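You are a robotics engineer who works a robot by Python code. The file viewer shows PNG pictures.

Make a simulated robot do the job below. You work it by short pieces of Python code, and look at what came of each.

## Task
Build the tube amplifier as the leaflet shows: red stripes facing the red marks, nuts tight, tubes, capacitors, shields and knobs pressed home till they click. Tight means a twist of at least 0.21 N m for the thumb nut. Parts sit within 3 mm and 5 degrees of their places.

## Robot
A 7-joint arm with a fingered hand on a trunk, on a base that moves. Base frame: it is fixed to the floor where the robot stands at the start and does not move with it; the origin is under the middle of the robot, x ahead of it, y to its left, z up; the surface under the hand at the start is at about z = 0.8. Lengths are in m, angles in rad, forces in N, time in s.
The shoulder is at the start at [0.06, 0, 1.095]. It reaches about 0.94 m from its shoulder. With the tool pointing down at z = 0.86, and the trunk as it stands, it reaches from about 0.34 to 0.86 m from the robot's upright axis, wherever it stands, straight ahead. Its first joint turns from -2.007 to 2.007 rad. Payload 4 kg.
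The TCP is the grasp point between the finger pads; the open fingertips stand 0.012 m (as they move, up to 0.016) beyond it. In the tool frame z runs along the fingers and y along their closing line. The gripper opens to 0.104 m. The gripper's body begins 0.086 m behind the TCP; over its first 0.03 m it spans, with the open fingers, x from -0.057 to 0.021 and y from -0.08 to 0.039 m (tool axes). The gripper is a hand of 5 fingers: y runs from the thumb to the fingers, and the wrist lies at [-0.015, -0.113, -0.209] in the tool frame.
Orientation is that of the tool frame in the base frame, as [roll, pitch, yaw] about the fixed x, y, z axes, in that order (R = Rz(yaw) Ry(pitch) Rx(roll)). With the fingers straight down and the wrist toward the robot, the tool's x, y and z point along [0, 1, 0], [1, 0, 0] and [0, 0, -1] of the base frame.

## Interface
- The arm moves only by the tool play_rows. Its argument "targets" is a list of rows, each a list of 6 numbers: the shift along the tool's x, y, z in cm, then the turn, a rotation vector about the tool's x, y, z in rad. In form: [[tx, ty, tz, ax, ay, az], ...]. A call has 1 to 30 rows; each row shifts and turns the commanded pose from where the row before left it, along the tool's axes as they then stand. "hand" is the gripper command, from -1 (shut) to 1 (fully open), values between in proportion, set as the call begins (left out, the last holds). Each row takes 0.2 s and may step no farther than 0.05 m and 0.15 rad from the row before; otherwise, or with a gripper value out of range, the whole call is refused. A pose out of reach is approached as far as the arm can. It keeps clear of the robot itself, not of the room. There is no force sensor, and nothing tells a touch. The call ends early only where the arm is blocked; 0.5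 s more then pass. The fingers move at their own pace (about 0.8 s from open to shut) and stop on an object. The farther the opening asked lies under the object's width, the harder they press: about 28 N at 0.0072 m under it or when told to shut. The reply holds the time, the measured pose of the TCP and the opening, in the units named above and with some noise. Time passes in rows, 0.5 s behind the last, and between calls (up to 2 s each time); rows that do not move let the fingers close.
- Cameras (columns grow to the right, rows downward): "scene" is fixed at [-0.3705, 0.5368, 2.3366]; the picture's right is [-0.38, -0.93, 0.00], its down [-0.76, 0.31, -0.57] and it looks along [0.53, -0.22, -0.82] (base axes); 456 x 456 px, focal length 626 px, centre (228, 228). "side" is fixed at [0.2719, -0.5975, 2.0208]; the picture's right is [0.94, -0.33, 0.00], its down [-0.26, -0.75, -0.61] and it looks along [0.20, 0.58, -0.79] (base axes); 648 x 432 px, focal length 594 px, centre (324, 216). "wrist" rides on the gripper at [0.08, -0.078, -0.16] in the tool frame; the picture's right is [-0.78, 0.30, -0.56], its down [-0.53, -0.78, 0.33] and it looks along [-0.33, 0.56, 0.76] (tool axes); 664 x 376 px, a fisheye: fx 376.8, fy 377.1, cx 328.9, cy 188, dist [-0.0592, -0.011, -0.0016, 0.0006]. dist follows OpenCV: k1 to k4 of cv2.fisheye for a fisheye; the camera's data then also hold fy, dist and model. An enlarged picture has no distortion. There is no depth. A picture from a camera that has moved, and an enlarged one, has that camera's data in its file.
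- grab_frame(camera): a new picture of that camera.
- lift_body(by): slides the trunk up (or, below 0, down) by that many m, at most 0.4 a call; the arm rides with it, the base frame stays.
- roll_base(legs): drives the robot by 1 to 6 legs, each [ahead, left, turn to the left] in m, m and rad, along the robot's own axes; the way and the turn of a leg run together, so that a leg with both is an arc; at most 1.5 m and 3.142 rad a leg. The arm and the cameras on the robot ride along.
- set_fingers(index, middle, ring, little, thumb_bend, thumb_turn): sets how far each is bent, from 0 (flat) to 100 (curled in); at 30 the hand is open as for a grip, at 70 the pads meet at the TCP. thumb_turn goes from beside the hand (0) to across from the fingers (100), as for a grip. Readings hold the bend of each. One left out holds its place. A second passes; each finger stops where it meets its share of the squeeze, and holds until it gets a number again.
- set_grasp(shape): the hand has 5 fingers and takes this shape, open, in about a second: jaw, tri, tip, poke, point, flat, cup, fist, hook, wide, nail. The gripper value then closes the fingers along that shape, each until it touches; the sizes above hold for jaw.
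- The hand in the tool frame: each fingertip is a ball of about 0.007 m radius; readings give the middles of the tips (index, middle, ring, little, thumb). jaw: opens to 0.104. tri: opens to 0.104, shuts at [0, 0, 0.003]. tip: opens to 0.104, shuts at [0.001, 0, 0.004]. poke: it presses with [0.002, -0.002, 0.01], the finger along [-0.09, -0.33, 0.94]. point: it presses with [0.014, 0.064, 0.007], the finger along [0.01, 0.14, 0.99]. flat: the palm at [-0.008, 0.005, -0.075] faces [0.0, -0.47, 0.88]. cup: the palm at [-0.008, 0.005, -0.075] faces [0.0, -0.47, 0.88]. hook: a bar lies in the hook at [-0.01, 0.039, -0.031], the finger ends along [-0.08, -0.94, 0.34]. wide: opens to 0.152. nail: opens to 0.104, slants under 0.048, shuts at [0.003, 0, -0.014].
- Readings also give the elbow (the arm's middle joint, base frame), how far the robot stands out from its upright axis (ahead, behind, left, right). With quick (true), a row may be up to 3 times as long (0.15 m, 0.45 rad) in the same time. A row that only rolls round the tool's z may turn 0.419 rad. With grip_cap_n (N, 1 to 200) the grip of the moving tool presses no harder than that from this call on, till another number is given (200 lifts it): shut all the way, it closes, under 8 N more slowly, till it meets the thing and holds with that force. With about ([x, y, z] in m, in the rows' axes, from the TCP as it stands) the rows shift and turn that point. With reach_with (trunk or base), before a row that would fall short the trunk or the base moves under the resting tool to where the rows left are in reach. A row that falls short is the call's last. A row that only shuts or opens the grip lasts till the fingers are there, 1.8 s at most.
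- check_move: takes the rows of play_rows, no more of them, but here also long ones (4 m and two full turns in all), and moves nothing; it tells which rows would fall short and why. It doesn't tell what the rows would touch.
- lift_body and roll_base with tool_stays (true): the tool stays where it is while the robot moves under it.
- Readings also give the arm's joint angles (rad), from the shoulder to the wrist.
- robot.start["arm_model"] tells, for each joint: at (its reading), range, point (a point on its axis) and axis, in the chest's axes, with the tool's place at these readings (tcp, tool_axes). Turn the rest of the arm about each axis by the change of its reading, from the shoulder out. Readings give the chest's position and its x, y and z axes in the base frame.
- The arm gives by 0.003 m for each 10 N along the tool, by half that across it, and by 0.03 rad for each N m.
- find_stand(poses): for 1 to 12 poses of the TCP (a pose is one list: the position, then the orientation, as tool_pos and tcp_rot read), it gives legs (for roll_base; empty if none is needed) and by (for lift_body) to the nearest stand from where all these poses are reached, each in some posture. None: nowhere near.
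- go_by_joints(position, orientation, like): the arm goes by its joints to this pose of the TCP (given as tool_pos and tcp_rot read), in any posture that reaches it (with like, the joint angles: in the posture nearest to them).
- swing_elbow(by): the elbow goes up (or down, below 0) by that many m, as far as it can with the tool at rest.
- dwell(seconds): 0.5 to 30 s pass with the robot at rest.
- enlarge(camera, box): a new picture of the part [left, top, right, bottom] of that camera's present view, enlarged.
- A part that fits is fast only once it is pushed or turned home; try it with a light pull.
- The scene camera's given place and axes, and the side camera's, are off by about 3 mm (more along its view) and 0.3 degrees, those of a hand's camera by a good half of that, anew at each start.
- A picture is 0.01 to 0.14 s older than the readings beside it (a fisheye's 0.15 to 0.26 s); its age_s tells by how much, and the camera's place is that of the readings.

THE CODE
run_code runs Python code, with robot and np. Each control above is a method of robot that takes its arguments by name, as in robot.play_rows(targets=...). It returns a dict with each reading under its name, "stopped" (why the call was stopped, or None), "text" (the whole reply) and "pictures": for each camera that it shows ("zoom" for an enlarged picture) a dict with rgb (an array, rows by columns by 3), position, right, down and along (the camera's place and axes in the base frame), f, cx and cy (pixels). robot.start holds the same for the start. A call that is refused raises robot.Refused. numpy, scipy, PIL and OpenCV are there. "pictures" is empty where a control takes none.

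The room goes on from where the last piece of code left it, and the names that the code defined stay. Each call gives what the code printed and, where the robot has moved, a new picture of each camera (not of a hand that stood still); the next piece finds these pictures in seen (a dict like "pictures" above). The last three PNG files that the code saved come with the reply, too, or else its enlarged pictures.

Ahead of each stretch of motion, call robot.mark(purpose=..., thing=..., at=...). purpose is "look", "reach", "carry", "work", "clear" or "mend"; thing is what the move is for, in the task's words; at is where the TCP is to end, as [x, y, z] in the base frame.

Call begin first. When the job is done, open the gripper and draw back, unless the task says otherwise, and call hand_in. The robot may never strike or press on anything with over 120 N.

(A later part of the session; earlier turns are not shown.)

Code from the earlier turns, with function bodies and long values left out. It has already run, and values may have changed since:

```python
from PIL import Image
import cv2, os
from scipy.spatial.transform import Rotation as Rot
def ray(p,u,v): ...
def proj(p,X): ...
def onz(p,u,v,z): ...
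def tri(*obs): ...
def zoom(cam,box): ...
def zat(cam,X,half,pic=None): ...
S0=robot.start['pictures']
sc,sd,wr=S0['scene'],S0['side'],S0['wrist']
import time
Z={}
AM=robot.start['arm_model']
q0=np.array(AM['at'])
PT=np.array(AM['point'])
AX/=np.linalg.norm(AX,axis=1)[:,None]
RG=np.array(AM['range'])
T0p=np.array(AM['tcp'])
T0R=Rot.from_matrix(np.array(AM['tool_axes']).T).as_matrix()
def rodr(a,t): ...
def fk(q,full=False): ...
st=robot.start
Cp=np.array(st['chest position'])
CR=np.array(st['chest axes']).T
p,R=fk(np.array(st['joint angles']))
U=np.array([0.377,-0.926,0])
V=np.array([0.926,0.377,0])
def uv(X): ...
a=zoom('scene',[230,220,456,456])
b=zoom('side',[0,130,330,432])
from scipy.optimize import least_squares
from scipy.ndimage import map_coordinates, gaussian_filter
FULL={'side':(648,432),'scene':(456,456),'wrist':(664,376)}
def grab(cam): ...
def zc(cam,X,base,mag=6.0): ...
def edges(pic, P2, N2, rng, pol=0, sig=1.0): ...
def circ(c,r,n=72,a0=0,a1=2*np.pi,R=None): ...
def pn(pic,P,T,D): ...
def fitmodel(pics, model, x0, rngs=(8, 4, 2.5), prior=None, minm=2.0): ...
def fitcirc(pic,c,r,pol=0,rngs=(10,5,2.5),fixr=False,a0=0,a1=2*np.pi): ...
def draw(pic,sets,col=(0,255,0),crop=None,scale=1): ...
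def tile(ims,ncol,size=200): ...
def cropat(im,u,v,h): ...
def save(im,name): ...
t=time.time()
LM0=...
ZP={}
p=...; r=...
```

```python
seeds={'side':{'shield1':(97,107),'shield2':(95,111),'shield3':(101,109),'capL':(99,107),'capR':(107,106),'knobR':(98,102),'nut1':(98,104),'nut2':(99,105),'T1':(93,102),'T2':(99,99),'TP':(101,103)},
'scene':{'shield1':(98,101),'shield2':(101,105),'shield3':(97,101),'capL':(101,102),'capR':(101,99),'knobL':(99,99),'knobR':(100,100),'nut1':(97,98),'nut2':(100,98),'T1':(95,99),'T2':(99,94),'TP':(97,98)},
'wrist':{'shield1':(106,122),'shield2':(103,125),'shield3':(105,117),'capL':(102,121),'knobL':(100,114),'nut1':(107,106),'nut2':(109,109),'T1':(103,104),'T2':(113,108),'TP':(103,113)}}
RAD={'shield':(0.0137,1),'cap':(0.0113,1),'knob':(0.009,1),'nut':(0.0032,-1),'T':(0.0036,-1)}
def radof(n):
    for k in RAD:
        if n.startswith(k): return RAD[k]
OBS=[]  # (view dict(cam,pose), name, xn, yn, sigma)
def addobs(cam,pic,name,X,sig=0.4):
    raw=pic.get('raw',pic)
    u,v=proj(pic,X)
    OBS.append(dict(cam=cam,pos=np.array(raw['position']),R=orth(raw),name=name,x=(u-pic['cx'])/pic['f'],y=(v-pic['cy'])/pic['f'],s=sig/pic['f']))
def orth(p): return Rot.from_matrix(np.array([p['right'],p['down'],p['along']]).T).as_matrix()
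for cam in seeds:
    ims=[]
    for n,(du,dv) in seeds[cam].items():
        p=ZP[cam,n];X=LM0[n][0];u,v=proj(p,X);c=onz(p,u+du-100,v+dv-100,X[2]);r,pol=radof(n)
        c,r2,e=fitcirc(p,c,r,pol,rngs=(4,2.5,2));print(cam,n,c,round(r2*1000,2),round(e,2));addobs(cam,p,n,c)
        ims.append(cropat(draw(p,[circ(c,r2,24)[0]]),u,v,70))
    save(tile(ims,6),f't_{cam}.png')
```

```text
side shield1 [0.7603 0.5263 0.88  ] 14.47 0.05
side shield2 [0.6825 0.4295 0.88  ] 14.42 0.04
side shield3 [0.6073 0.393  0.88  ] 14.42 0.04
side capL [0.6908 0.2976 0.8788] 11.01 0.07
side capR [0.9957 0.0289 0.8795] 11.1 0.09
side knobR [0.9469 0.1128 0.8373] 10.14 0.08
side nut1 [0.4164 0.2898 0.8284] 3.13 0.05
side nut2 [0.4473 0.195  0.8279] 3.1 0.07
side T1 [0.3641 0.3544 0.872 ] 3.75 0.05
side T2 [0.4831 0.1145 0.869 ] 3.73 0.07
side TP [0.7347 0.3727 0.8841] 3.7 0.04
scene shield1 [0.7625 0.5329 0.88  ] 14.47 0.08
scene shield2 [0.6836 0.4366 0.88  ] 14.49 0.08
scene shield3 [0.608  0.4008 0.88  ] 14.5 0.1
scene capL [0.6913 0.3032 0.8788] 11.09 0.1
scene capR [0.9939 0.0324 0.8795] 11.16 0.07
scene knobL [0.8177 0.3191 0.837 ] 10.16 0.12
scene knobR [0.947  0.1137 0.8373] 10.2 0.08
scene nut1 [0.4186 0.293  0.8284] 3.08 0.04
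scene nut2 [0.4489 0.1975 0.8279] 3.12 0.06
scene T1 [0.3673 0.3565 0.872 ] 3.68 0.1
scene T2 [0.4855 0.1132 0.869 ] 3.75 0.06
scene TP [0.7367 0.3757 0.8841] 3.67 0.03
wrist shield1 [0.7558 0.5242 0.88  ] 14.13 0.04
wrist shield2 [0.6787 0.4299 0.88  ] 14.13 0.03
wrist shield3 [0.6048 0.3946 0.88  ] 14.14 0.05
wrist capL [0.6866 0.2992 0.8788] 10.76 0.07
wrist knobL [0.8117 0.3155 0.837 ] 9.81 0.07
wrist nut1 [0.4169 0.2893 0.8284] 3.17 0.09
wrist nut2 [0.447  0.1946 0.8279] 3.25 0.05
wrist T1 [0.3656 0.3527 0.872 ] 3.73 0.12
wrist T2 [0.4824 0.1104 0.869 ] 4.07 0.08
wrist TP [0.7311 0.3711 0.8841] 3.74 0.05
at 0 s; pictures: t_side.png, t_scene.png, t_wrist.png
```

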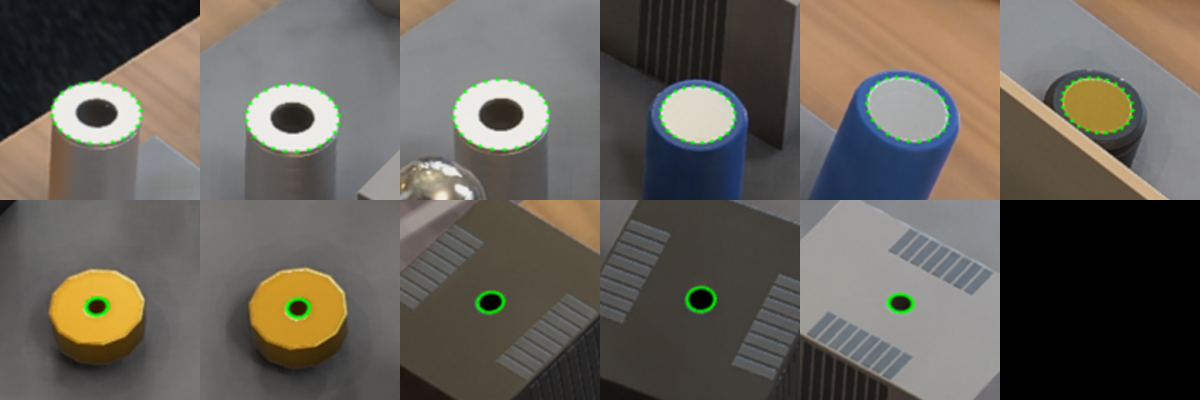

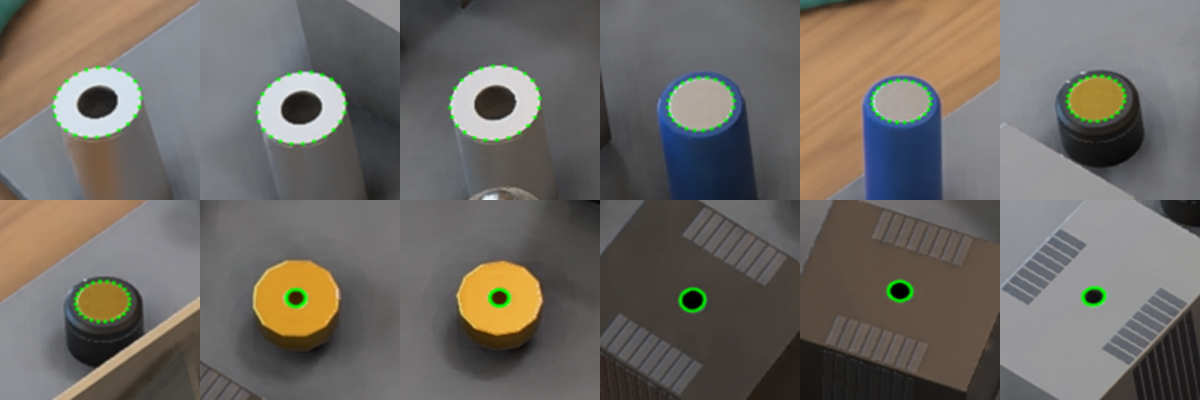

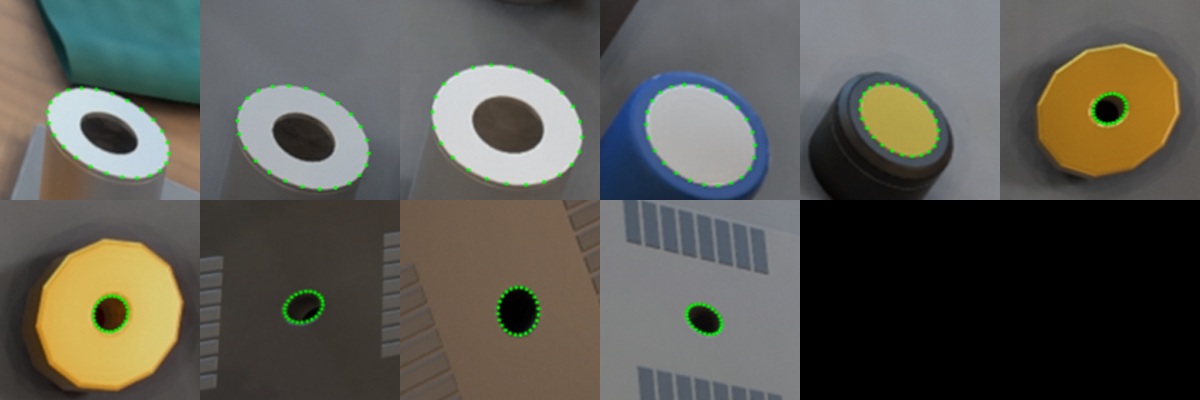

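```python
CH0={'oct1':([0.574,0.0079,0.875],'s1',(223,224),0.017,1),'oct2':([0.5936,-0.0403,0.875],'s1',(322,317.5),0.017,1),'oct3':([0.6522,-0.1848,0.875],'s3',(223,198),0.017,1),'oct4':([0.6721,-0.2331,0.875],'s3',(339,307),0.017,1),
'nov1':([0,0,0.870],'s2',(101,164),0.013,1),'nov2':([0,0,0.870],'s2',(211,272),0.013,1),'nov3':([0,0,0.870],'s2',(325.5,383),0.013,1)}
ims=[]
for n,(X,k,px,r,pol) in CH0.items():
    p=Z[k];c,r2,e=fitcirc(p,onz(p,*px,X[2]),r,pol,rngs=(5,2.5,2));print(n,c,r2,e);addobs('side',p,n,c);LM0[n]=(c,r2);ims.append(cropat(draw(p,[circ(c,r2,24)[0]]),*px,70))
for n,px,r in [('oct4',(261.5,185),.017),('oct3',(195,239.5),.017),('nov3',(251,336),.013)]:
    p=Z['c1'];c,r2,e=fitcirc(p,onz(p,*px,CH0[n][0][2]),r,1,rngs=(5,2.5,2));print(n,c,r2,e);addobs('scene',p,n,c);ims.append(cropat(draw(p,[circ(c,r2,24)[0]]),*px,70))
save(tile(ims,5),'t.png')
CAL={k:np.zeros(6) for k in ['side','scene','wrist']}
SIG={'side':np.array([.003,.003,.005,.005,.005,.005]),'scene':np.array([.003,.003,.005,.005,.005,.005]),'wrist':np.array([.002,.002,.003,.003,.003,.003])}
LM={n:np.array(v[0],float) for n,v in LM0.items()}
SAMEZ=[['shield1','shield2','shield3'],['capL','capR'],['knobL','knobR'],['nut1','nut2','nut3'],['T1','T2'],['oct1','oct2','oct3','oct4'],['nov1','nov2','nov3'],['ring1','ring2']]
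def bundle(verbose=True,vs=(0.0002,0.0005)):
    names=sorted({o['name'] for o in OBS});cams=['side','scene','wrist']
    views=sorted({tuple(o['pos']) for o in OBS if o['cam']=='wrist'})
    x0=np.concatenate([CAL[c] for c in cams]+[np.zeros(6*len(views))]+[LM[n] for n in names]);nv=18+6*len(views)
    ci=np.array([cams.index(o['cam']) for o in OBS]);li=np.array([names.index(o['name']) for o in OBS]);vi=np.array([views.index(tuple(o['pos'])) if o['cam']=='wrist' else len(views) for o in OBS])
    pos=np.array([o['pos'] for o in OBS]);Rm=np.array([o['R'] for o in OBS]);xy=np.array([[o['x'],o['y']] for o in OBS]);s=np.array([o['s'] for o in OBS])
    L0=np.array([LM[n] for n in names])
    def res(x):
        C=x[:18].reshape(3,6);Vw=np.vstack([x[18:nv].reshape(-1,6),np.zeros(6)]);L=x[nv:].reshape(-1,3)
        D=C[ci]+Vw[vi]
        c=np.einsum('nij,ni->nj',Rm,L[li]-pos)-D[:,:3]
        c=Rot.from_rotvec(-D[:,3:]).apply(c)
        out=[((c[:,:2]/c[:,2:]-xy)/s[:,None]).ravel()]+[C[i]/SIG[k] for i,k in enumerate(cams)]+[(Vw[:-1]/np.repeat(vs,3)).ravel(),((L-L0)/0.1).ravel()]
        for g in SAMEZ:
            z=np.array([L[names.index(n),2] for n in g if n in names])
            if len(z)>1: out.append((z-z.mean())/0.00005)
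        return np.concatenate(out)
    sol=least_squares(res,x0,x_scale=1e-3,loss='soft_l1',f_scale=2)
    x=sol.x;cov=np.linalg.inv(sol.jac.T@sol.jac);sd_=np.sqrt(np.diag(cov))
    for i,k in enumerate(cams):
        CAL[k]=x[6*i:6*i+6]
        if verbose: print(k,(CAL[k]*1000).round(2),'+-',(sd_[6*i:6*i+6]*1000).round(2))
    for i,n in enumerate(names):
        LM[n]=x[nv+3*i:nv+3*i+3]
        if verbose>1: print(n,LM[n],(sd_[nv+3*i:nv+3*i+3]*1000).round(1))
    e=sol.fun[:2*len(OBS)].reshape(-1,2)
    if verbose:
        print('rms',np.sqrt((e**2).mean()),'worst',[(OBS[i]['cam'],OBS[i]['name'],e[i].round(1)) for i in np.argsort(-np.abs(e).max(1))[:3]])
        print('views',(x[18:nv].reshape(-1,6)*1000).round(2)[-6:])
def cal(pic,cam):
    raw=pic.get('raw',pic);R=orth(raw);d=CAL[cam];R2=R@Rot.from_rotvec(d[3:]).as_matrix()
    q=dict(pic);q['raw']={k:raw[k] for k in ('position','right','down','along')};q['position']=np.array(raw['position'])+R@d[:3];q['right'],q['down'],q['along']=R2.T;q['cam']=cam
    return q
bundle(2)
```

```text
oct1 [0.5737 0.0075 0.875 ] 0.0160135836855127 0.047146190215563585
oct2 [ 0.5935 -0.0405  0.875 ] 0.016008168445386762 0.03734641271717058
oct3 [ 0.6529 -0.1848  0.875 ] 0.016019498712211356 0.05376810200960043
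oct4 [ 0.6727 -0.2329  0.875 ] 0.016016802499411335 0.061041229178020545
nov1 [ 0.5486 -0.0839  0.87  ] 0.01222796971165763 0.042457227718380876
nov2 [ 0.5695 -0.1347  0.87  ] 0.012228558098199886 0.046307452779421235
nov3 [ 0.5905 -0.1856  0.87  ] 0.012228648144412772 0.04307415547689711
oct4 [ 0.6713 -0.2335  0.875 ] 0.016029749103744193 0.04732582170736848
oct3 [ 0.6519 -0.1853  0.875 ] 0.01599550050915697 0.04589849803695749
nov3 [ 0.5896 -0.1855  0.87  ] 0.012214407911019931 0.055341395116070766
side [-0.77  1.59  0.61 -0.78  1.72  4.94] +- [2.36 2.36 3.37 1.39 1.66 1.64]
scene [ 0.75 -0.68  0.21 -1.14  1.05 -3.51] +- [2.31 2.04 3.9  1.16 1.6  1.79]
wrist [-0.27 -0.83 -0.8   0.92 -0.13 -0.88] +- [1.72 1.69 2.34 1.68 1.79 1.77]
T1 [0.3659 0.3538 0.8693] [2.2 1.9 3. ]
T2 [0.4831 0.1112 0.8693] [2.2 2.  3. ]
TP [0.7383 0.3736 0.8769] [2.8 2.2 3.1]
capL [0.6947 0.3002 0.8694] [2.6 2.1 3.1]
capR [1.0002 0.0284 0.8694] [3.4 2.6 3.1]
knobL [0.819  0.317  0.8305] [3.  2.3 3.2]
knobR [0.9495 0.111  0.8305] [3.3 2.5 3.2]
nov1 [ 0.5479 -0.0863  0.8684] [2.3 2.2 3. ]
nov2 [ 0.5685 -0.1372  0.8684] [2.4 2.3 3. ]
nov3 [ 0.5892 -0.1882  0.8684] [2.4 2.4 3. ]
nut1 [0.4179 0.29   0.8242] [2.2 1.9 3.1]
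nut2 [0.4482 0.1945 0.8242] [2.2 1.9 3.1]
oct1 [0.5734 0.0049 0.8735] [2.4 2.2 3. ]
oct2 [ 0.593  -0.0432  0.8735] [2.4 2.2 3. ]
oct3 [ 0.6515 -0.1877  0.8735] [2.5 2.5 3. ]
oct4 [ 0.6711 -0.2359  0.8735] [2.6 2.6 3. ]
shield1 [0.7664 0.5313 0.8691] [3.  2.4 3.1]
shield2 [0.6875 0.4343 0.8691] [2.7 2.2 3.1]
shield3 [0.6117 0.398  0.8691] [2.5 2.1 3.1]
rms 0.14353960026297355 worst [('wrist', 'T1', array([-0.1,  0.5])), ('scene', 'knobL', array([-0.5,  0. ])), ('scene', 'T1', array([-0.2, -0.4]))]
views [[-0.   -0.01 -0.    0.03 -0.   -0.02]]
at 0 s; pictures: t.png
```

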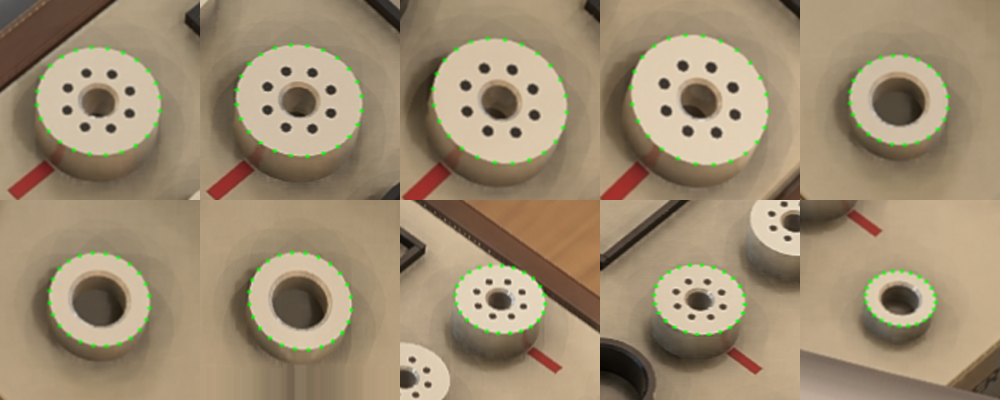

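```python
d=LM['oct4']-LM['oct1'];U=d/np.linalg.norm(d);U[2]=0;V=np.array([-U[1],U[0],0]);TH=np.arctan2(V[1],V[0]);print(U,V,np.degrees(TH))
EZ=np.array([0,0,1.])
def W(u,v,z): return u*U+v*V+z*EZ
def Rz(a): return rodr(EZ,a)
def down(yaw):  # yaw: heading of tool y (thumb->fingers) in base frame
    y=np.array([np.cos(yaw),np.sin(yaw),0]);z=-EZ;return np.array([np.cross(y,z),y,z]).T
def fkw(q,stand):
    x,y,th,dz=stand;p,R,pts,axs=fk(q,True);Rb=Rz(th)@CR;t=np.array([x,y,dz])+Rz(th)@Cp
    return Rb@p+t,Rb@R,pts@Rb.T+t,axs@Rb.T
def ikstep(q,stand,p,R,n=30,qref=None):
    q=q.copy()
    for it in range(n):
        pc,Rc,pts,axs=fkw(q,stand);e=np.concatenate([p-pc,0.3*Rot.from_matrix(R@Rc.T).as_rotvec()])
        if np.linalg.norm(e)<1e-4 and qref is None: break
        J=np.vstack([np.cross(axs,pc-pts).T,0.3*axs.T]);Ji=J.T@np.linalg.inv(J@J.T+1e-4*np.eye(6));dq=Ji@e
        if qref is not None: dq+=0.3*(np.eye(7)-Ji@J)@(qref-q)
        q=np.clip(q+dq*min(1,0.3/max(np.abs(dq).max(),1e-9)),RG[:,0],RG[:,1])
    pc,Rc,pts,axs=fkw(q,stand);e=np.concatenate([p-pc,0.3*Rot.from_matrix(R@Rc.T).as_rotvec()])
    return q,np.linalg.norm(e)
# wrist camera nominal mount from start data
Rt0=Rot.from_euler('xyz',st['tcp_rot']).as_matrix()
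print('mount',Rt0.T@(wr['position']-st['tool_pos']),Rt0.T@orth(wr))
MC=np.array([0.08,-0.078,-0.16]);MR=Rt0.T@orth(wr)
def wcam(p,R):
    c=dict(wr);c['position']=p+R@MC;c['right'],c['down'],c['along']=(R@MR).T;return c
mask=np.zeros((376,664),np.uint8)
cv2.fillPoly(mask,[np.array([[262,376],[268,345],[325,305],[350,255],[400,225],[375,205],[325,175],[345,145],[420,118],[450,122],[530,175],[590,245],[664,255],[664,376]])],1)
B=[W(.066,.875,.815),W(.482,.875,.815),W(.482,.728,1.075),W(.070,.728,1.075)]
g=np.array([(1-a)*((1-b)*B[0]+b*B[1])+a*((1-b)*B[3]+b*B[2]) for a in np.linspace(0,1,6) for b in np.linspace(0,1,8)]);nB=0.875*V+0.484*EZ
def boarddist(X):
    X=np.atleast_2d(X);e1=U;e2=(B[3]-B[0]);e2=e2-U*(e2@U);L=np.linalg.norm(e2);e2=e2/L
    a=np.clip((X-B[0])@e1,0,0.416);b=np.clip((X-B[0])@e2,0,L)
    return np.linalg.norm(X-(B[0]+a[:,None]*e1+b[:,None]*e2),axis=1)
def seg(a,b,n=10): return a+np.linspace(0,1,n)[:,None]*(b-a)
def armclear(q,stand):
    p,R,pts,axs=fkw(q,stand)
    hand=np.array([[x,y,z] for x in(-.058,.024) for y in(-.068,0,.074) for z in(-.129,-.06,.011)])@R.T+p
    return min(boarddist(seg(pts[3],pts[5],20)).min()-.05,boarddist(seg(pts[5],p+R@[-.015,-.03,-.1])).min()-.045,boarddist(hand).min(),boarddist(p+R@MC).min()-.035)
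cA=W(0.10,0.13,0);standA=(cA[0],cA[1],TH,0.12)
res=[];qs=np.array(st['joint angles'])
for yaw in np.radians([-40,-60,-80]):
  for pit in np.radians([0,12,24]):
   for rol in np.radians([0,15,30]):
    R=down(TH+yaw)@rodr(np.array([1.,0,0]),-pit)@rodr(np.array([0,1.,0]),-rol)
    for u in (-0.1,-0.03,0.04):
     for v in (0.8,0.85,0.9):
      for z in (1.0,1.08,1.16):
        p=W(u,v,z);c=wcam(p,R);px=proj(c,g);ins=(px[:,0]>5)&(px[:,0]<659)&(px[:,1]>5)&(px[:,1]<371)
        vis=ins&(mask[np.clip(px[:,1],0,375).astype(int),np.clip(px[:,0],0,663).astype(int)]==0)
        dd=c['position']-g;cs=(dd@nB/np.linalg.norm(dd,axis=1))
        if vis.mean()<0.97 or cs.min()<0.2: continue
        q,e=ikstep(qs,standA,p,R,40)
        if e<1e-3: res.append((cs.min(),cs.mean(),vis.mean(),np.degrees(yaw),np.degrees(pit),np.degrees(rol),u,v,z,armclear(q,standA),*q))
res.sort(reverse=True);print(len(res));print(np.array(res[:25]).round(2))
```

```text
[ 0.3758 -0.9267  0.    ] [0.9267 0.3758 0.    ] 22.07175220252479
mount [ 0.081 -0.077 -0.16 ] [[-0.7767 -0.533  -0.3358]
 [ 0.2952 -0.7789  0.5533]
 [-0.5564  0.3306  0.7623]]
3
[[  0.31   0.47   0.98 -80.    24.    15.     0.04   0.8    1.16   0.09  -0.38   1.16   0.03   0.57  -1.02   1.89   1.66]
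 [  0.26   0.41   1.   -60.    24.    30.     0.04   0.8    1.16   0.1   -0.4    1.12   0.04   0.69  -1.13   1.79   1.42]
 [  0.24   0.36   0.98 -60.    24.    30.    -0.03   0.8    1.16   0.13  -0.5    1.29   0.04   0.35  -1.15   1.94   1.3 ]]
at 0 s; pictures: none, as the robot has not moved
```

```python
def rect(c,a,b,yaw,n=14,m=0.85):
    R=Rz(yaw);s=np.linspace(-m,m,n);P=[];T=[];D=[]
    for dx,dy in[(1,0),(0,1),(-1,0),(0,-1)]:
        d=np.array([dx,dy,0.]);t=np.array([-dy,dx,0.]);h=np.array([a/2,b/2,0])
        P.append(np.array(c)+((d*h)[None]+s[:,None]*(t*h)[None])@R.T);T.append(np.tile(R@t,(n,1)));D.append(np.tile(R@d,(n,1)))
    return np.vstack(P),np.vstack(T),np.vstack(D)
TR={}
ims=[]
for n in ['T1','T2','TP']:
    ps=[cal(ZP[c,n],c) for c in ['side','scene','wrist']];X=LM[n]
    # rectify top face
    g_=np.linspace(-.06,.06,300);gu,gv=np.meshgrid(g_,-g_);G=X+gu[...,None]*U+gv[...,None]*V
    for p in ps:
        q=proj(p,G.reshape(-1,3)).reshape(300,300,2).astype(np.float32)-0.5;ims.append(cv2.remap(p['rgb'],q[...,0],q[...,1],cv2.INTER_LINEAR))
save(tile(ims,3,300),'t.png')
res=[]
for su,sv in [(0.05,0.14),(0.1,0.14)]:
 cA=W(su,sv,0);standA=(cA[0],cA[1],TH,0.12)
 for yaw in np.radians([-50,-65,-80]):
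  for pit in np.radians([10,20,30]):
   for rol in np.radians([5,15,25]):
    R=down(TH+yaw)@rodr(np.array([1.,0,0]),-pit)@rodr(np.array([0,1.,0]),-rol)
    for u in (-0.03,0.02,0.07):
     for v in (0.8,0.83,0.86):
      for z in (1.1,1.14,1.18):
        p=W(u,v,z);c=wcam(p,R);px=proj(c,g);ins=(px[:,0]>5)&(px[:,0]<659)&(px[:,1]>5)&(px[:,1]<371)
        vis=ins&(mask[np.clip(px[:,1],0,375).astype(int),np.clip(px[:,0],0,663).astype(int)]==0)
        dd=c['position']-g;cs=(dd@nB/np.linalg.norm(dd,axis=1))
        if vis.mean()<0.97 or cs.min()<0.25: continue
        q,e=ikstep(qs,standA,p,R,25)
        if e<1e-3: res.append((cs.min(),cs.mean(),vis.mean(),su,np.degrees(yaw),np.degrees(pit),np.degrees(rol),u,v,z,armclear(q,standA),*q))
res.sort(reverse=True);print(len(res));print(np.array(res[:30]).round(2))
```

```text
42
[[  0.38   0.57   0.98   0.05 -80.    20.    25.     0.07   0.83   1.14   0.08  -0.24   1.38  -0.04   0.17  -0.99   1.97   1.32]
 [  0.37   0.56   1.     0.05 -80.    10.    25.     0.07   0.8    1.18   0.12  -0.21   1.11   0.     0.51  -0.85   1.91   1.36]
 [  0.36   0.54   1.     0.05 -80.    20.    25.     0.07   0.8    1.18   0.11  -0.25   1.13  -0.01   0.55  -0.98   1.92   1.44]
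 [  0.36   0.53   0.98   0.1  -80.    10.    15.     0.07   0.8    1.18   0.11  -0.27   0.99   0.04   0.7   -0.83   1.78   1.59]
 [  0.36   0.53   0.98   0.05 -80.    10.    15.     0.07   0.8    1.18   0.11  -0.2    0.94   0.02   0.8   -0.82   1.7    1.57]
 [  0.34   0.52   0.98   0.05 -80.    30.    25.     0.07   0.8    1.18   0.1   -0.29   1.17  -0.03   0.57  -1.11   1.94   1.51]
 [  0.34   0.53   0.98   0.1  -80.    20.    25.     0.07   0.8    1.14   0.08  -0.32   1.24   0.     0.45  -0.96   1.97   1.49]
 [  0.34   0.53   0.98   0.05 -80.    20.    25.     0.07   0.8    1.14   0.08  -0.25   1.16  -0.01   0.6   -0.96   1.87   1.51]
 [  0.34   0.51   0.98   0.05 -80.    10.    25.     0.02   0.8    1.14   0.09  -0.28   1.2    0.02   0.45  -0.83   1.94   1.44]
 [  0.34   0.51   0.98   0.1  -80.    20.    15.     0.07   0.8    1.18   0.1   -0.32   1.03   0.03   0.72  -0.97   1.82   1.66]
 [  0.34   0.51   0.98   0.05 -80.    20.    15.     0.07   0.8    1.18   0.1   -0.25   0.97   0.01   0.83  -0.97   1.73   1.65]
 [  0.34   0.5    0.98   0.05 -80.    30.    15.     0.02   0.83   1.18   0.12  -0.36   1.22  -0.01   0.45  -1.13   1.9    1.58]
 [  0.32   0.49   1.     0.05 -80.    20.    25.     0.02   0.8    1.14   0.09  -0.32   1.24   0.     0.45  -0.96   1.97   1.49]
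 [  0.32   0.47   1.     0.1  -80.    20.    15.     0.02   0.8    1.18   0.12  -0.39   1.12   0.04   0.55  -0.98   1.92   1.64]
 [  0.32   0.47   1.     0.05 -80.    20.    15.     0.02   0.8    1.18   0.12  -0.32   1.03   0.03   0.72  -0.97   1.82   1.66]
 [  0.31   0.49   0.98   0.1  -80.    30.    25.     0.07   0.8    1.1    0.04  -0.36   1.35  -0.02   0.45  -1.07   1.98   1.6 ]
 [  0.31   0.49   0.98   0.05 -80.    30.    25.     0.07   0.8    1.1    0.04  -0.29   1.27  -0.03   0.62  -1.06   1.88   1.64]
 [  0.3    0.44   1.     0.05 -80.    20.    15.    -0.03   0.8    1.18   0.14  -0.39   1.12   0.04   0.55  -0.98   1.92   1.64]
 [  0.3    0.47   0.98   0.1  -80.    30.    15.     0.07   0.8    1.14   0.06  -0.37   1.12   0.01   0.76  -1.08   1.83   1.78]
 [  0.3    0.47   0.98   0.05 -80.    30.    15.     0.07   0.8    1.14   0.06  -0.3    1.06  -0.     0.88  -1.09   1.73   1.8 ]
 [  0.3    0.45   1.     0.1  -80.    30.    15.     0.02   0.8    1.18   0.12  -0.43   1.17   0.02   0.55  -1.11   1.97   1.67]
 [  0.3    0.45   1.     0.05 -80.    30.    15.     0.02   0.8    1.18   0.12  -0.36   1.08   0.02   0.73  -1.1    1.87   1.71]
 [  0.3    0.45   0.98   0.1  -65.    30.    25.     0.02   0.83   1.18   0.12  -0.44   1.25   0.01   0.42  -1.2    1.89   1.4 ]
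 [  0.3    0.45   0.98   0.05 -65.    30.    25.     0.02   0.83   1.18   0.12  -0.37   1.14   0.01   0.64  -1.19   1.78   1.47]
 [  0.3    0.46   0.98   0.1  -65.    20.    25.     0.07   0.8    1.18   0.1   -0.33   0.99   0.05   0.81  -1.05   1.74   1.47]
 [  0.3    0.46   0.98   0.05 -65.    20.    25.     0.07   0.8    1.18   0.1   -0.26   0.94   0.03   0.91  -1.05   1.64   1.47]
 [  0.29   0.45   0.98   0.05 -80.    30.    25.     0.02   0.8    1.1    0.06  -0.36   1.35  -0.02   0.45  -1.07   1.98   1.6 ]
 [  0.29   0.42   1.     0.05 -80.    30.    15.    -0.03   0.8    1.18   0.14  -0.43   1.17   0.02   0.55  -1.11   1.97   1.67]
 [  0.29   0.42   0.98   0.05 -65.    30.    25.    -0.03   0.83   1.18   0.15  -0.44   1.25   0.01   0.42  -1.2    1.89   1.4 ]
 [  0.29   0.44   1.     0.1  -80.    30.    15.     0.02   0.8    1.14   0.08  -0.43   1.21   0.02   0.59  -1.09   1.93   1.74]]
at 0 s; pictures: t.png
```

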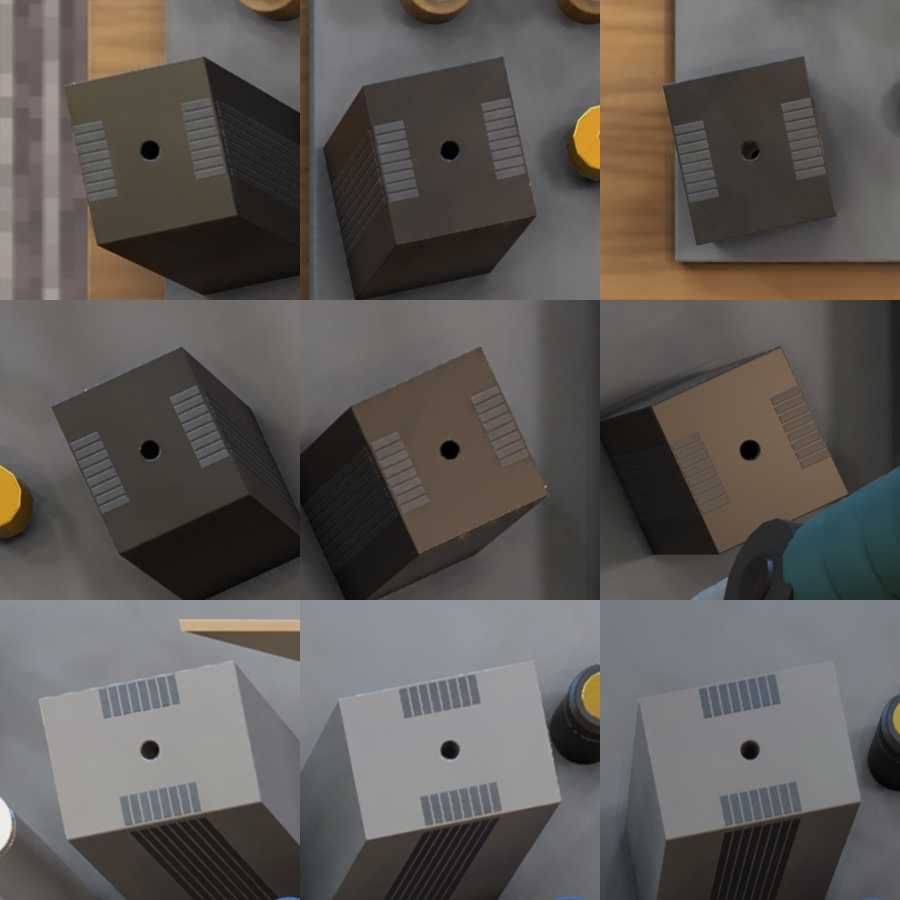

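```python
LOG=[]
def show(r,keys=('clock','stopped','tool_pos','tcp_rot','gripper_width','bend','joint angles','robot x, y, heading','trunk travel left (down, up)')):
    global LAST;LAST=r;LOG.append({k:v for k,v in r.items() if k!='pictures'})
    print(' | '.join(f'{k}: {r[k]}' for k in keys if k in r))
cA=W(0.07,0.14,0)
Plook=W(0.05,0.80,1.18);Rlook=down(TH+np.radians(-75))@rodr(np.array([1.,0,0]),-np.radians(18))@rodr(np.array([0,1.,0]),-np.radians(21))
standA=(cA[0],cA[1],TH,0.12);q,e=ikstep(qs,standA,Plook,Rlook,60);print(q,e,armclear(q,standA))
robot.mark(purpose='look',thing='leaflet',at=Plook.tolist())
r=robot.lift_body(by=0.12);show(r)
leg=Rz(-TH/2)@cA/np.sinc(TH/2/np.pi)
r=robot.roll_base(legs=[[float(leg[0]),float(leg[1]),float(TH)]]);show(r);print(r['text']);print(cA)
```

```text
[-0.3037  1.0401  0.029   0.6941 -0.9671  1.8182  1.5188] 5.131285576361351e-06 0.11518957475861119
clock: 1.9 | stopped: None | tool_pos: [0.432, 0.2317, 1.279] | tcp_rot: [3.136, 0.0, 1.57] | gripper_width: 0.1038 | bend: [30.0, 30.0, 30.0, 30.0, 30.0, 97.0] | joint angles: [-0.332, -0.014, 0.323, 1.801, -0.485, 0.874, 0.883] | robot x, y, heading: [-0.0022, -0.0036, 0.003] | trunk travel left (down, up): [-0.795, 0.195]
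clock: 3.8 | stopped: None | tool_pos: [0.4705, 0.3674, 1.2802] | tcp_rot: [3.135, -0.001, 1.956] | gripper_width: 0.1036 | bend: [30.0, 30.0, 30.0, 30.0, 30.0, 97.0] | joint angles: [-0.321, -0.054, 0.314, 1.827, -0.459, 0.866, 0.857] | robot x, y, heading: [0.1576, -0.0149, 0.387] | trunk travel left (down, up): [-0.792, 0.198]
clock: 3.8
tool_pos: [0.4705, 0.3674, 1.2802]
tcp_rot: [3.135, -0.001, 1.956]
gripper_width: 0.1036
shape: jaw
bend: [30.0, 30.0, 30.0, 30.0, 30.0, 97.0]
fingertips: [[0.0062, 0.0579, 0.0027], [-0.0102, 0.0587, 0.0043], [-0.0276, 0.0594, 0.0002], [-0.0421, 0.0564, -0.0189], [-0.0001, -0.0593, 0.0025]]
joint angles: [-0.321, -0.054, 0.314, 1.827, -0.459, 0.866, 0.857]
elbow: [0.1967, -0.0032, 1.5626]
trunk travel left (down, up): [-0.792, 0.198]
robot x, y, heading: [0.1576, -0.0149, 0.387]
stands out: [0.51, 0.276, 0.28, 0.275]
chest position: [0.1496, 0.0044, 1.2142]
chest axes: [[0.9261, 0.3772, -0.0008], [-0.3772, 0.926, -0.0151], [-0.005, 0.0143, 0.9999]]
[ 0.156  -0.0123  0.    ]
at 4 s; pictures: scene, wrist, side
```

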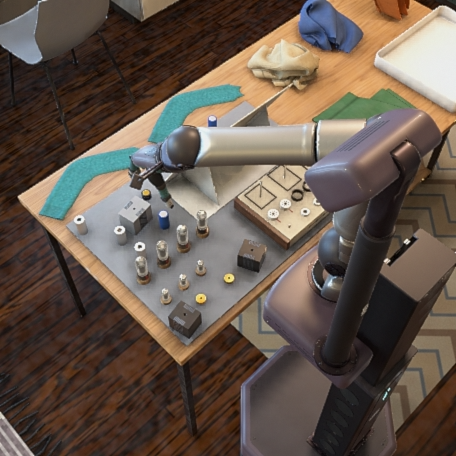

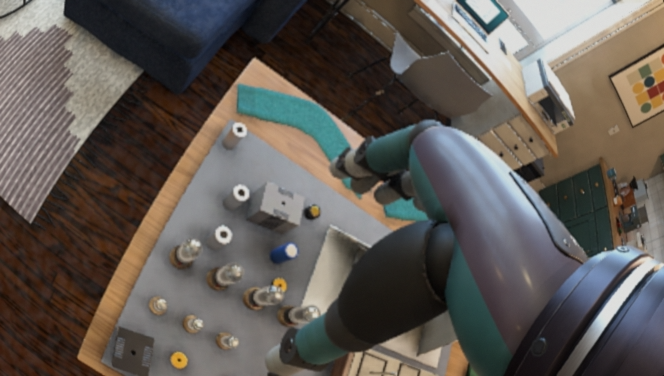

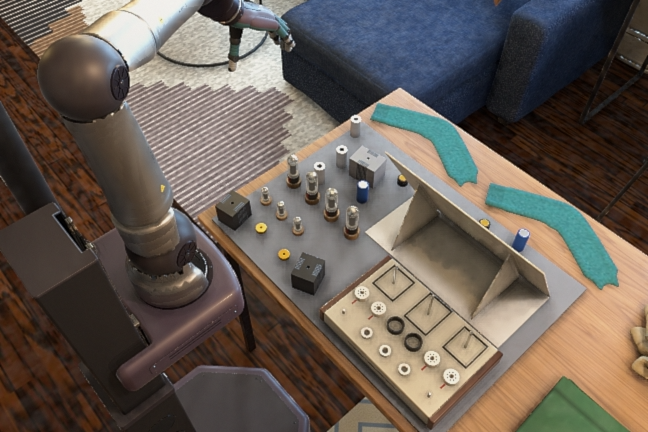

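```python
RAD={'shield':(0.0145,1),'cap':(0.0111,1),'knob':(0.0102,1),'nut':(0.0031,-1),'T':(0.0037,-1),'oct':(0.016,1),'nov':(0.0122,1)}
def zcal(cam,X,base=None,mag=6.0):
    base=base if base is not None else cal(grab(cam),cam)
    return cal(zc(cam,X,base,mag),cam)
def survey(cam,names,add=True,rngs=(8,4,2),fname='t.png',mag=6.0):
    base=cal(grab(cam),cam);ims=[];out={}
    for n in names:
        p=zcal(cam,LM[n],base,mag);r,pol=radof(n)
        c,r2,e=fitcirc(p,LM[n],r,pol,rngs=rngs);out[n]=(p,c)
        ok=abs(r2-r)<0.0004 and e<0.25
        print(cam,n,((c-LM[n])*1000).round(2)[:2],round(r2*1000,2),round(e,2),ok)
        if add and ok: addobs(cam,p,n,c,0.25)
        u,v=proj(p,c);h=int(max(40,1.5*r*p['f']/np.linalg.norm(c-p['position'])))
        ims.append(cropat(draw(p,[circ(c,r2,24)[0]]),u,v,h))
    save(tile(ims,min(6,len(ims))),fname);return out
w=cal(grab('wrist'),'wrist');LM['nut3']=onz(w,280,285,LM['nut1'][2]);print(LM['nut3'])
p=zcal('wrist',LM['nut3'],w);save(draw(p,[circ(LM['nut3'],.0031,24)[0]]),'a.png')
o=survey('wrist',['shield1','shield2','shield3','capL','knobL','nut1','T1','TP'])
def toolfromcam(p):
    raw=p.get('raw',p);R=orth(raw)@MR.T;return np.array(raw['position'])-R@MC,R
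for L_,w_ in [(st,wr),(LAST,w)]:
    Rt=Rot.from_euler('xyz',L_['tcp_rot']).as_matrix();raw=w_.get('raw',w_);print(Rt.T@(raw['position']-L_['tool_pos']),(Rt.T@orth(raw)).ravel())
```

```text
[0.6575 0.2622 0.8242]
wrist shield1 [4.08 0.84] 14.53 0.04 True
wrist shield2 [3.63 0.97] 14.51 0.05 True
wrist shield3 [3.47 0.75] 14.53 0.05 True
wrist capL [3.56 0.54] 11.04 0.07 True
wrist knobL [ 2.6  -0.41] 11.61 0.41 False
wrist nut1 [3.67 0.97] 2.77 0.17 True
wrist T1 [3.29 1.12] 3.61 0.17 True
wrist TP [3.68 0.64] 3.77 0.07 True
[ 0.081 -0.077 -0.16 ] [-0.7767 -0.533  -0.3358  0.2952 -0.7789  0.5533 -0.5564  0.3306  0.7623]
[ 0.081  -0.0769 -0.1602] [-0.7753 -0.5347 -0.336   0.2951 -0.7772  0.5558 -0.5584  0.3318  0.7604]
at 4 s; pictures: a.png, t.png
```

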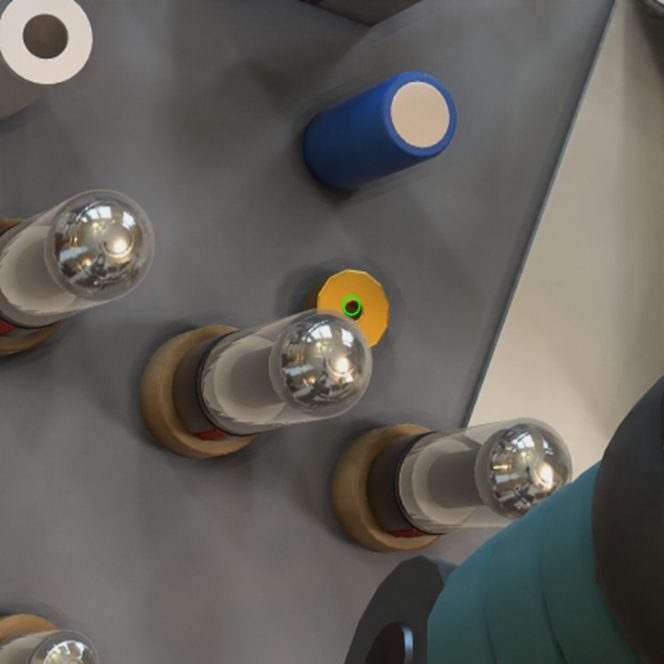

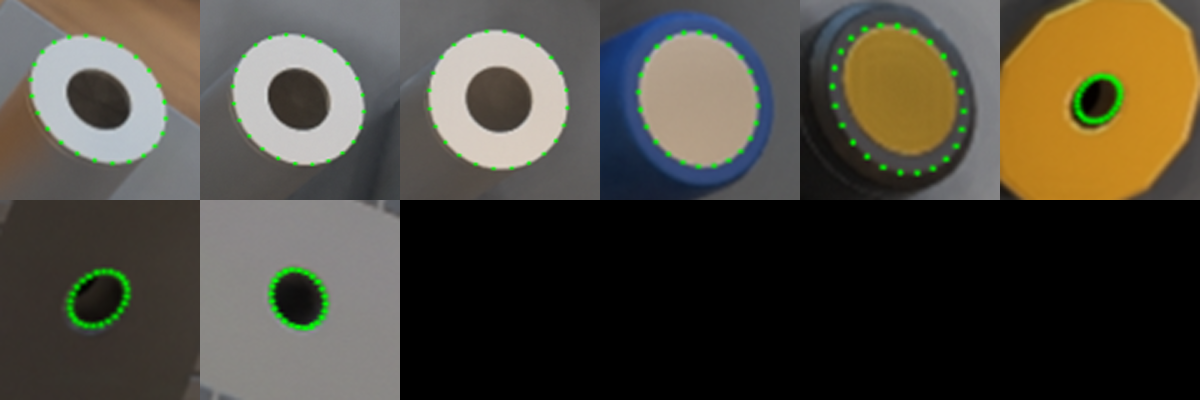

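```python
STAND=1
for o_ in OBS: o_['stand']=0
for o_ in OBS[-7:]: o_['stand']=1
OBS[:]=[o_ for o_ in OBS if not(o_['stand']==1 and o_['name'] in('nut1','T1'))]
def addobs(cam,pic,name,X,sig=0.4):
    raw=pic.get('raw',pic);u,v=proj(pic,X)
    OBS.append(dict(cam=cam,pos=np.array(raw['position']),R=orth(raw),name=name,x=(u-pic['cx'])/pic['f'],y=(v-pic['cy'])/pic['f'],s=sig/pic['f'],stand=STAND))
def meas(r=None):
    r=r or LAST;return np.array(r['tool_pos']),Rot.from_euler('xyz',r['tcp_rot']).as_matrix()
def rv(R): return Rot.from_matrix(R).as_rotvec()
def Rv(v): return Rot.from_rotvec(v).as_matrix()
def path(way,start=None,v=0.04,w=0.12,acc=0.012,blend=0.03,vend=None):
    # way: list of (p,R[,vmax]); smooth, corner-rounded, eased rows
    p0,R0=start or CMD;P=[p0];Rs=[R0];vm=[]
    for x in way: P.append(np.array(x[0],float));Rs.append(x[1] if x[1] is not None else Rs[-1]);vm.append(x[2] if len(x)>2 else v)
    k=v/w;L=np.array([max(np.linalg.norm(P[i+1]-P[i]),k*np.linalg.norm(rv(Rs[i].T@Rs[i+1])),1e-6) for i in range(len(way))]);S=np.concatenate([[0],np.cumsum(L)])
    def lin(s):
        i=min(max(np.searchsorted(S,s,'right')-1,0),len(L)-1);a=(s-S[i])/L[i];return P[i]+a*(P[i+1]-P[i]),Rs[i]@Rv(a*rv(Rs[i].T@Rs[i+1]))
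    def at(s):
        for i in range(1,len(L)):
            b=min(blend,0.5*L[i-1],0.5*L[i])
            if abs(s-S[i])<b:
                t=(s-S[i]+b)/(2*b);pa,Ra=lin(S[i]-b);pb,Rb=lin(S[i]+b)
                return (1-t)**2*pa+2*t*(1-t)*P[i]+t*t*pb, Rs[i]@Rv((1-t)**2*rv(Rs[i].T@Ra)+t*t*rv(Rs[i].T@Rb))
        return lin(s)
    s=np.linspace(0,S[-1],600);ds=s[1];vv=np.array(vm)[np.clip(np.searchsorted(S,s,'right')-1,0,len(L)-1)].astype(float);vv[0]=vv[-1]=min(acc/3,vv.min())
    for i in range(1,600): vv[i]=min(vv[i],np.sqrt(vv[i-1]**2+2*acc*ds))
    for i in range(598,-1,-1): vv[i]=min(vv[i],np.sqrt(vv[i+1]**2+2*acc*ds))
    t=np.concatenate([[0],np.cumsum(2*ds/(vv[1:]+vv[:-1]))]);n=max(1,int(np.ceil(t[-1]-0.05)))
    return [at(x) for x in np.interp(np.arange(1,n+1)*t[-1]/n,t,s)]
def torows(poses,start=None):
    p,R=start or CMD;rows=[]
    for p2,R2 in poses: rows.append([float(x) for x in np.concatenate([100*R.T@(p2-p),rv(R.T@R2)])]);p,R=p2,R2
    return rows
def play(poses,**kw):
    global CMD
    for i in range(0,len(poses),30):
        ch=poses[i:i+30];r=robot.play_rows(targets=torows(ch),**kw);CMD=ch[-1];show(r,('clock','stopped','gripper_width','bend','joint angles'))
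        p,R=meas(r);print('  uvz',uv(p),'err mm',((p-CMD[0])*1000).round(1),'mrad',(rv(R@CMD[1].T)*1000).round(1),'rows',len(ch))
        if r['stopped']: print(r['text']);break
    return r
def go(way,hand=None,cap=None,**kw):
    k={}
    if hand is not None:k['hand']=float(hand)
    if cap is not None:k['grip_cap_n']=cap
    return play(path(way,**kw),**k)
def curstand():
    x,y,t=LAST['robot x, y, heading'];return (x,y,t,0.315-LAST['trunk travel left (down, up)'][1])
def sim(poses,pr=True):
    q=np.array(LAST['joint angles']);s_=curstand();out=[]
    for p,R in poses:
        q,e=ikstep(q,s_,p,R,12);out.append([e*1000,armclear(q,s_),*q])
    out=np.array(out)
    if pr: print('sim max err',out[:,0].max().round(1),'min board clear',out[:,1].min().round(3),'q end',out[-1,2:].round(2),'limit margin',np.minimum(out[:,2:]-RG[:,0],RG[:,1]-out[:,2:]).min(0).round(2))
    return out
CMD=(meas()[0],down(TH))
ps=path([(Plook,Rlook)]);sim(ps);c=robot.check_move(targets=torows(ps));print(len(ps),c['text'])
if 'every row' in c['text']: r=play(ps)
```

```text
sim max err 0.0 min board clear 0.115 q end [-0.32  1.04 -0.    0.69 -0.94  1.82  1.51] limit margin [1.59 0.33 2.21 0.65 1.92 0.19 1.46]
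15 every row is in reach
fingertips at the last pose, as now bent (base frame): [[0.797, 0.21, 1.194], [0.784, 0.201, 1.199], [0.771, 0.194, 1.209], [0.759, 0.197, 1.23], [0.726, 0.296, 1.161]]
clock: 8.1 | stopped: None | gripper_width: 0.1036 | bend: [30.0, 30.0, 30.0, 30.0, 30.0, 97.0] | joint angles: [-0.295, 0.993, -0.031, 0.759, -0.908, 1.761, 1.511]
  uvz [0.0506 0.7994 1.1809] err mm [-0.4 -0.8  0.9] mrad [ 4.3 -3.  -1.7] rows 15
at 8 s; pictures: scene, wrist, side
```

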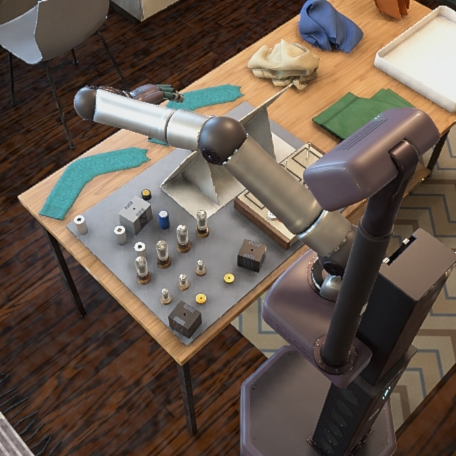

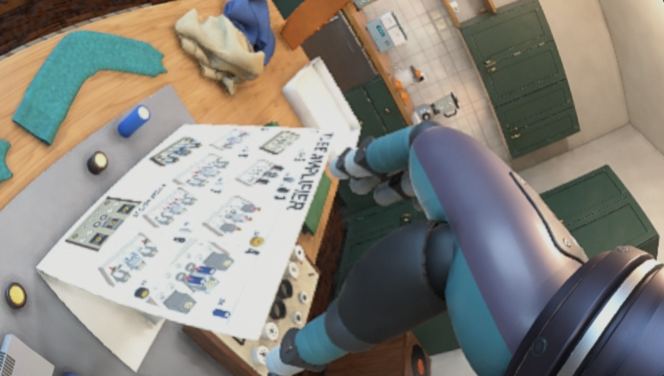

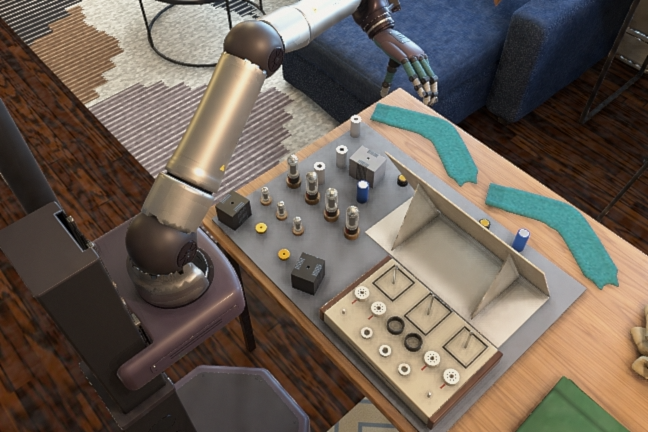

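```python
w=cal(grab('wrist'),'wrist')
e2=(B[3]-B[0]);e2=e2-U*(e2@U);e2/=np.linalg.norm(e2);nB=np.cross(e2,U);nB*=np.sign(nB[2])
def onplane(p,u,v,X0,n):
    o,d=ray(p,u,v);return o+d*((X0-o)@n)/(d@n)
cs=[onplane(w,*px,B[0],nB) for px in [(332,130),(255,340),(37,267),(183,124)]];print([uv(c) for c in cs])
Wd,Hd=2400,1740
a_,b_=np.meshgrid(np.linspace(0,1,Wd),np.linspace(0,1,Hd));a_=a_[...,None];b_=b_[...,None]
G=(1-b_)*((1-a_)*cs[0]+a_*cs[1])+b_*((1-a_)*cs[3]+a_*cs[2])
acc=np.zeros((Hd,Wd,3));ws=np.zeros((Hd,Wd))
for u in (80,160,230,295):
    for v in (165,235,305):
        p=cal(zoom('wrist',[u-55,v-55,u+55,v+55]),'wrist');q=proj(p,G.reshape(-1,3)).reshape(Hd,Wd,2).astype(np.float32)-0.5
        wt=np.clip(np.minimum(np.minimum(q[...,0],663-q[...,0]),np.minimum(q[...,1],663-q[...,1])),0,None)**2
        acc+=cv2.remap(p['rgb'],q[...,0],q[...,1],cv2.INTER_CUBIC)*wt[...,None];ws+=wt
LEAF=(acc/np.maximum(ws,1e-6)[...,None]).astype(np.uint8)
save(cv2.resize(LEAF,(1500,1088),interpolation=cv2.INTER_AREA),'leaf.png')
```

```text
[array([0.488 , 0.7344, 1.0636]), array([0.0666, 0.7303, 1.071 ]), array([0.0718, 0.8794, 0.8073]), array([0.4986, 0.8812, 0.804 ])]
at 8 s; pictures: leaf.png
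```

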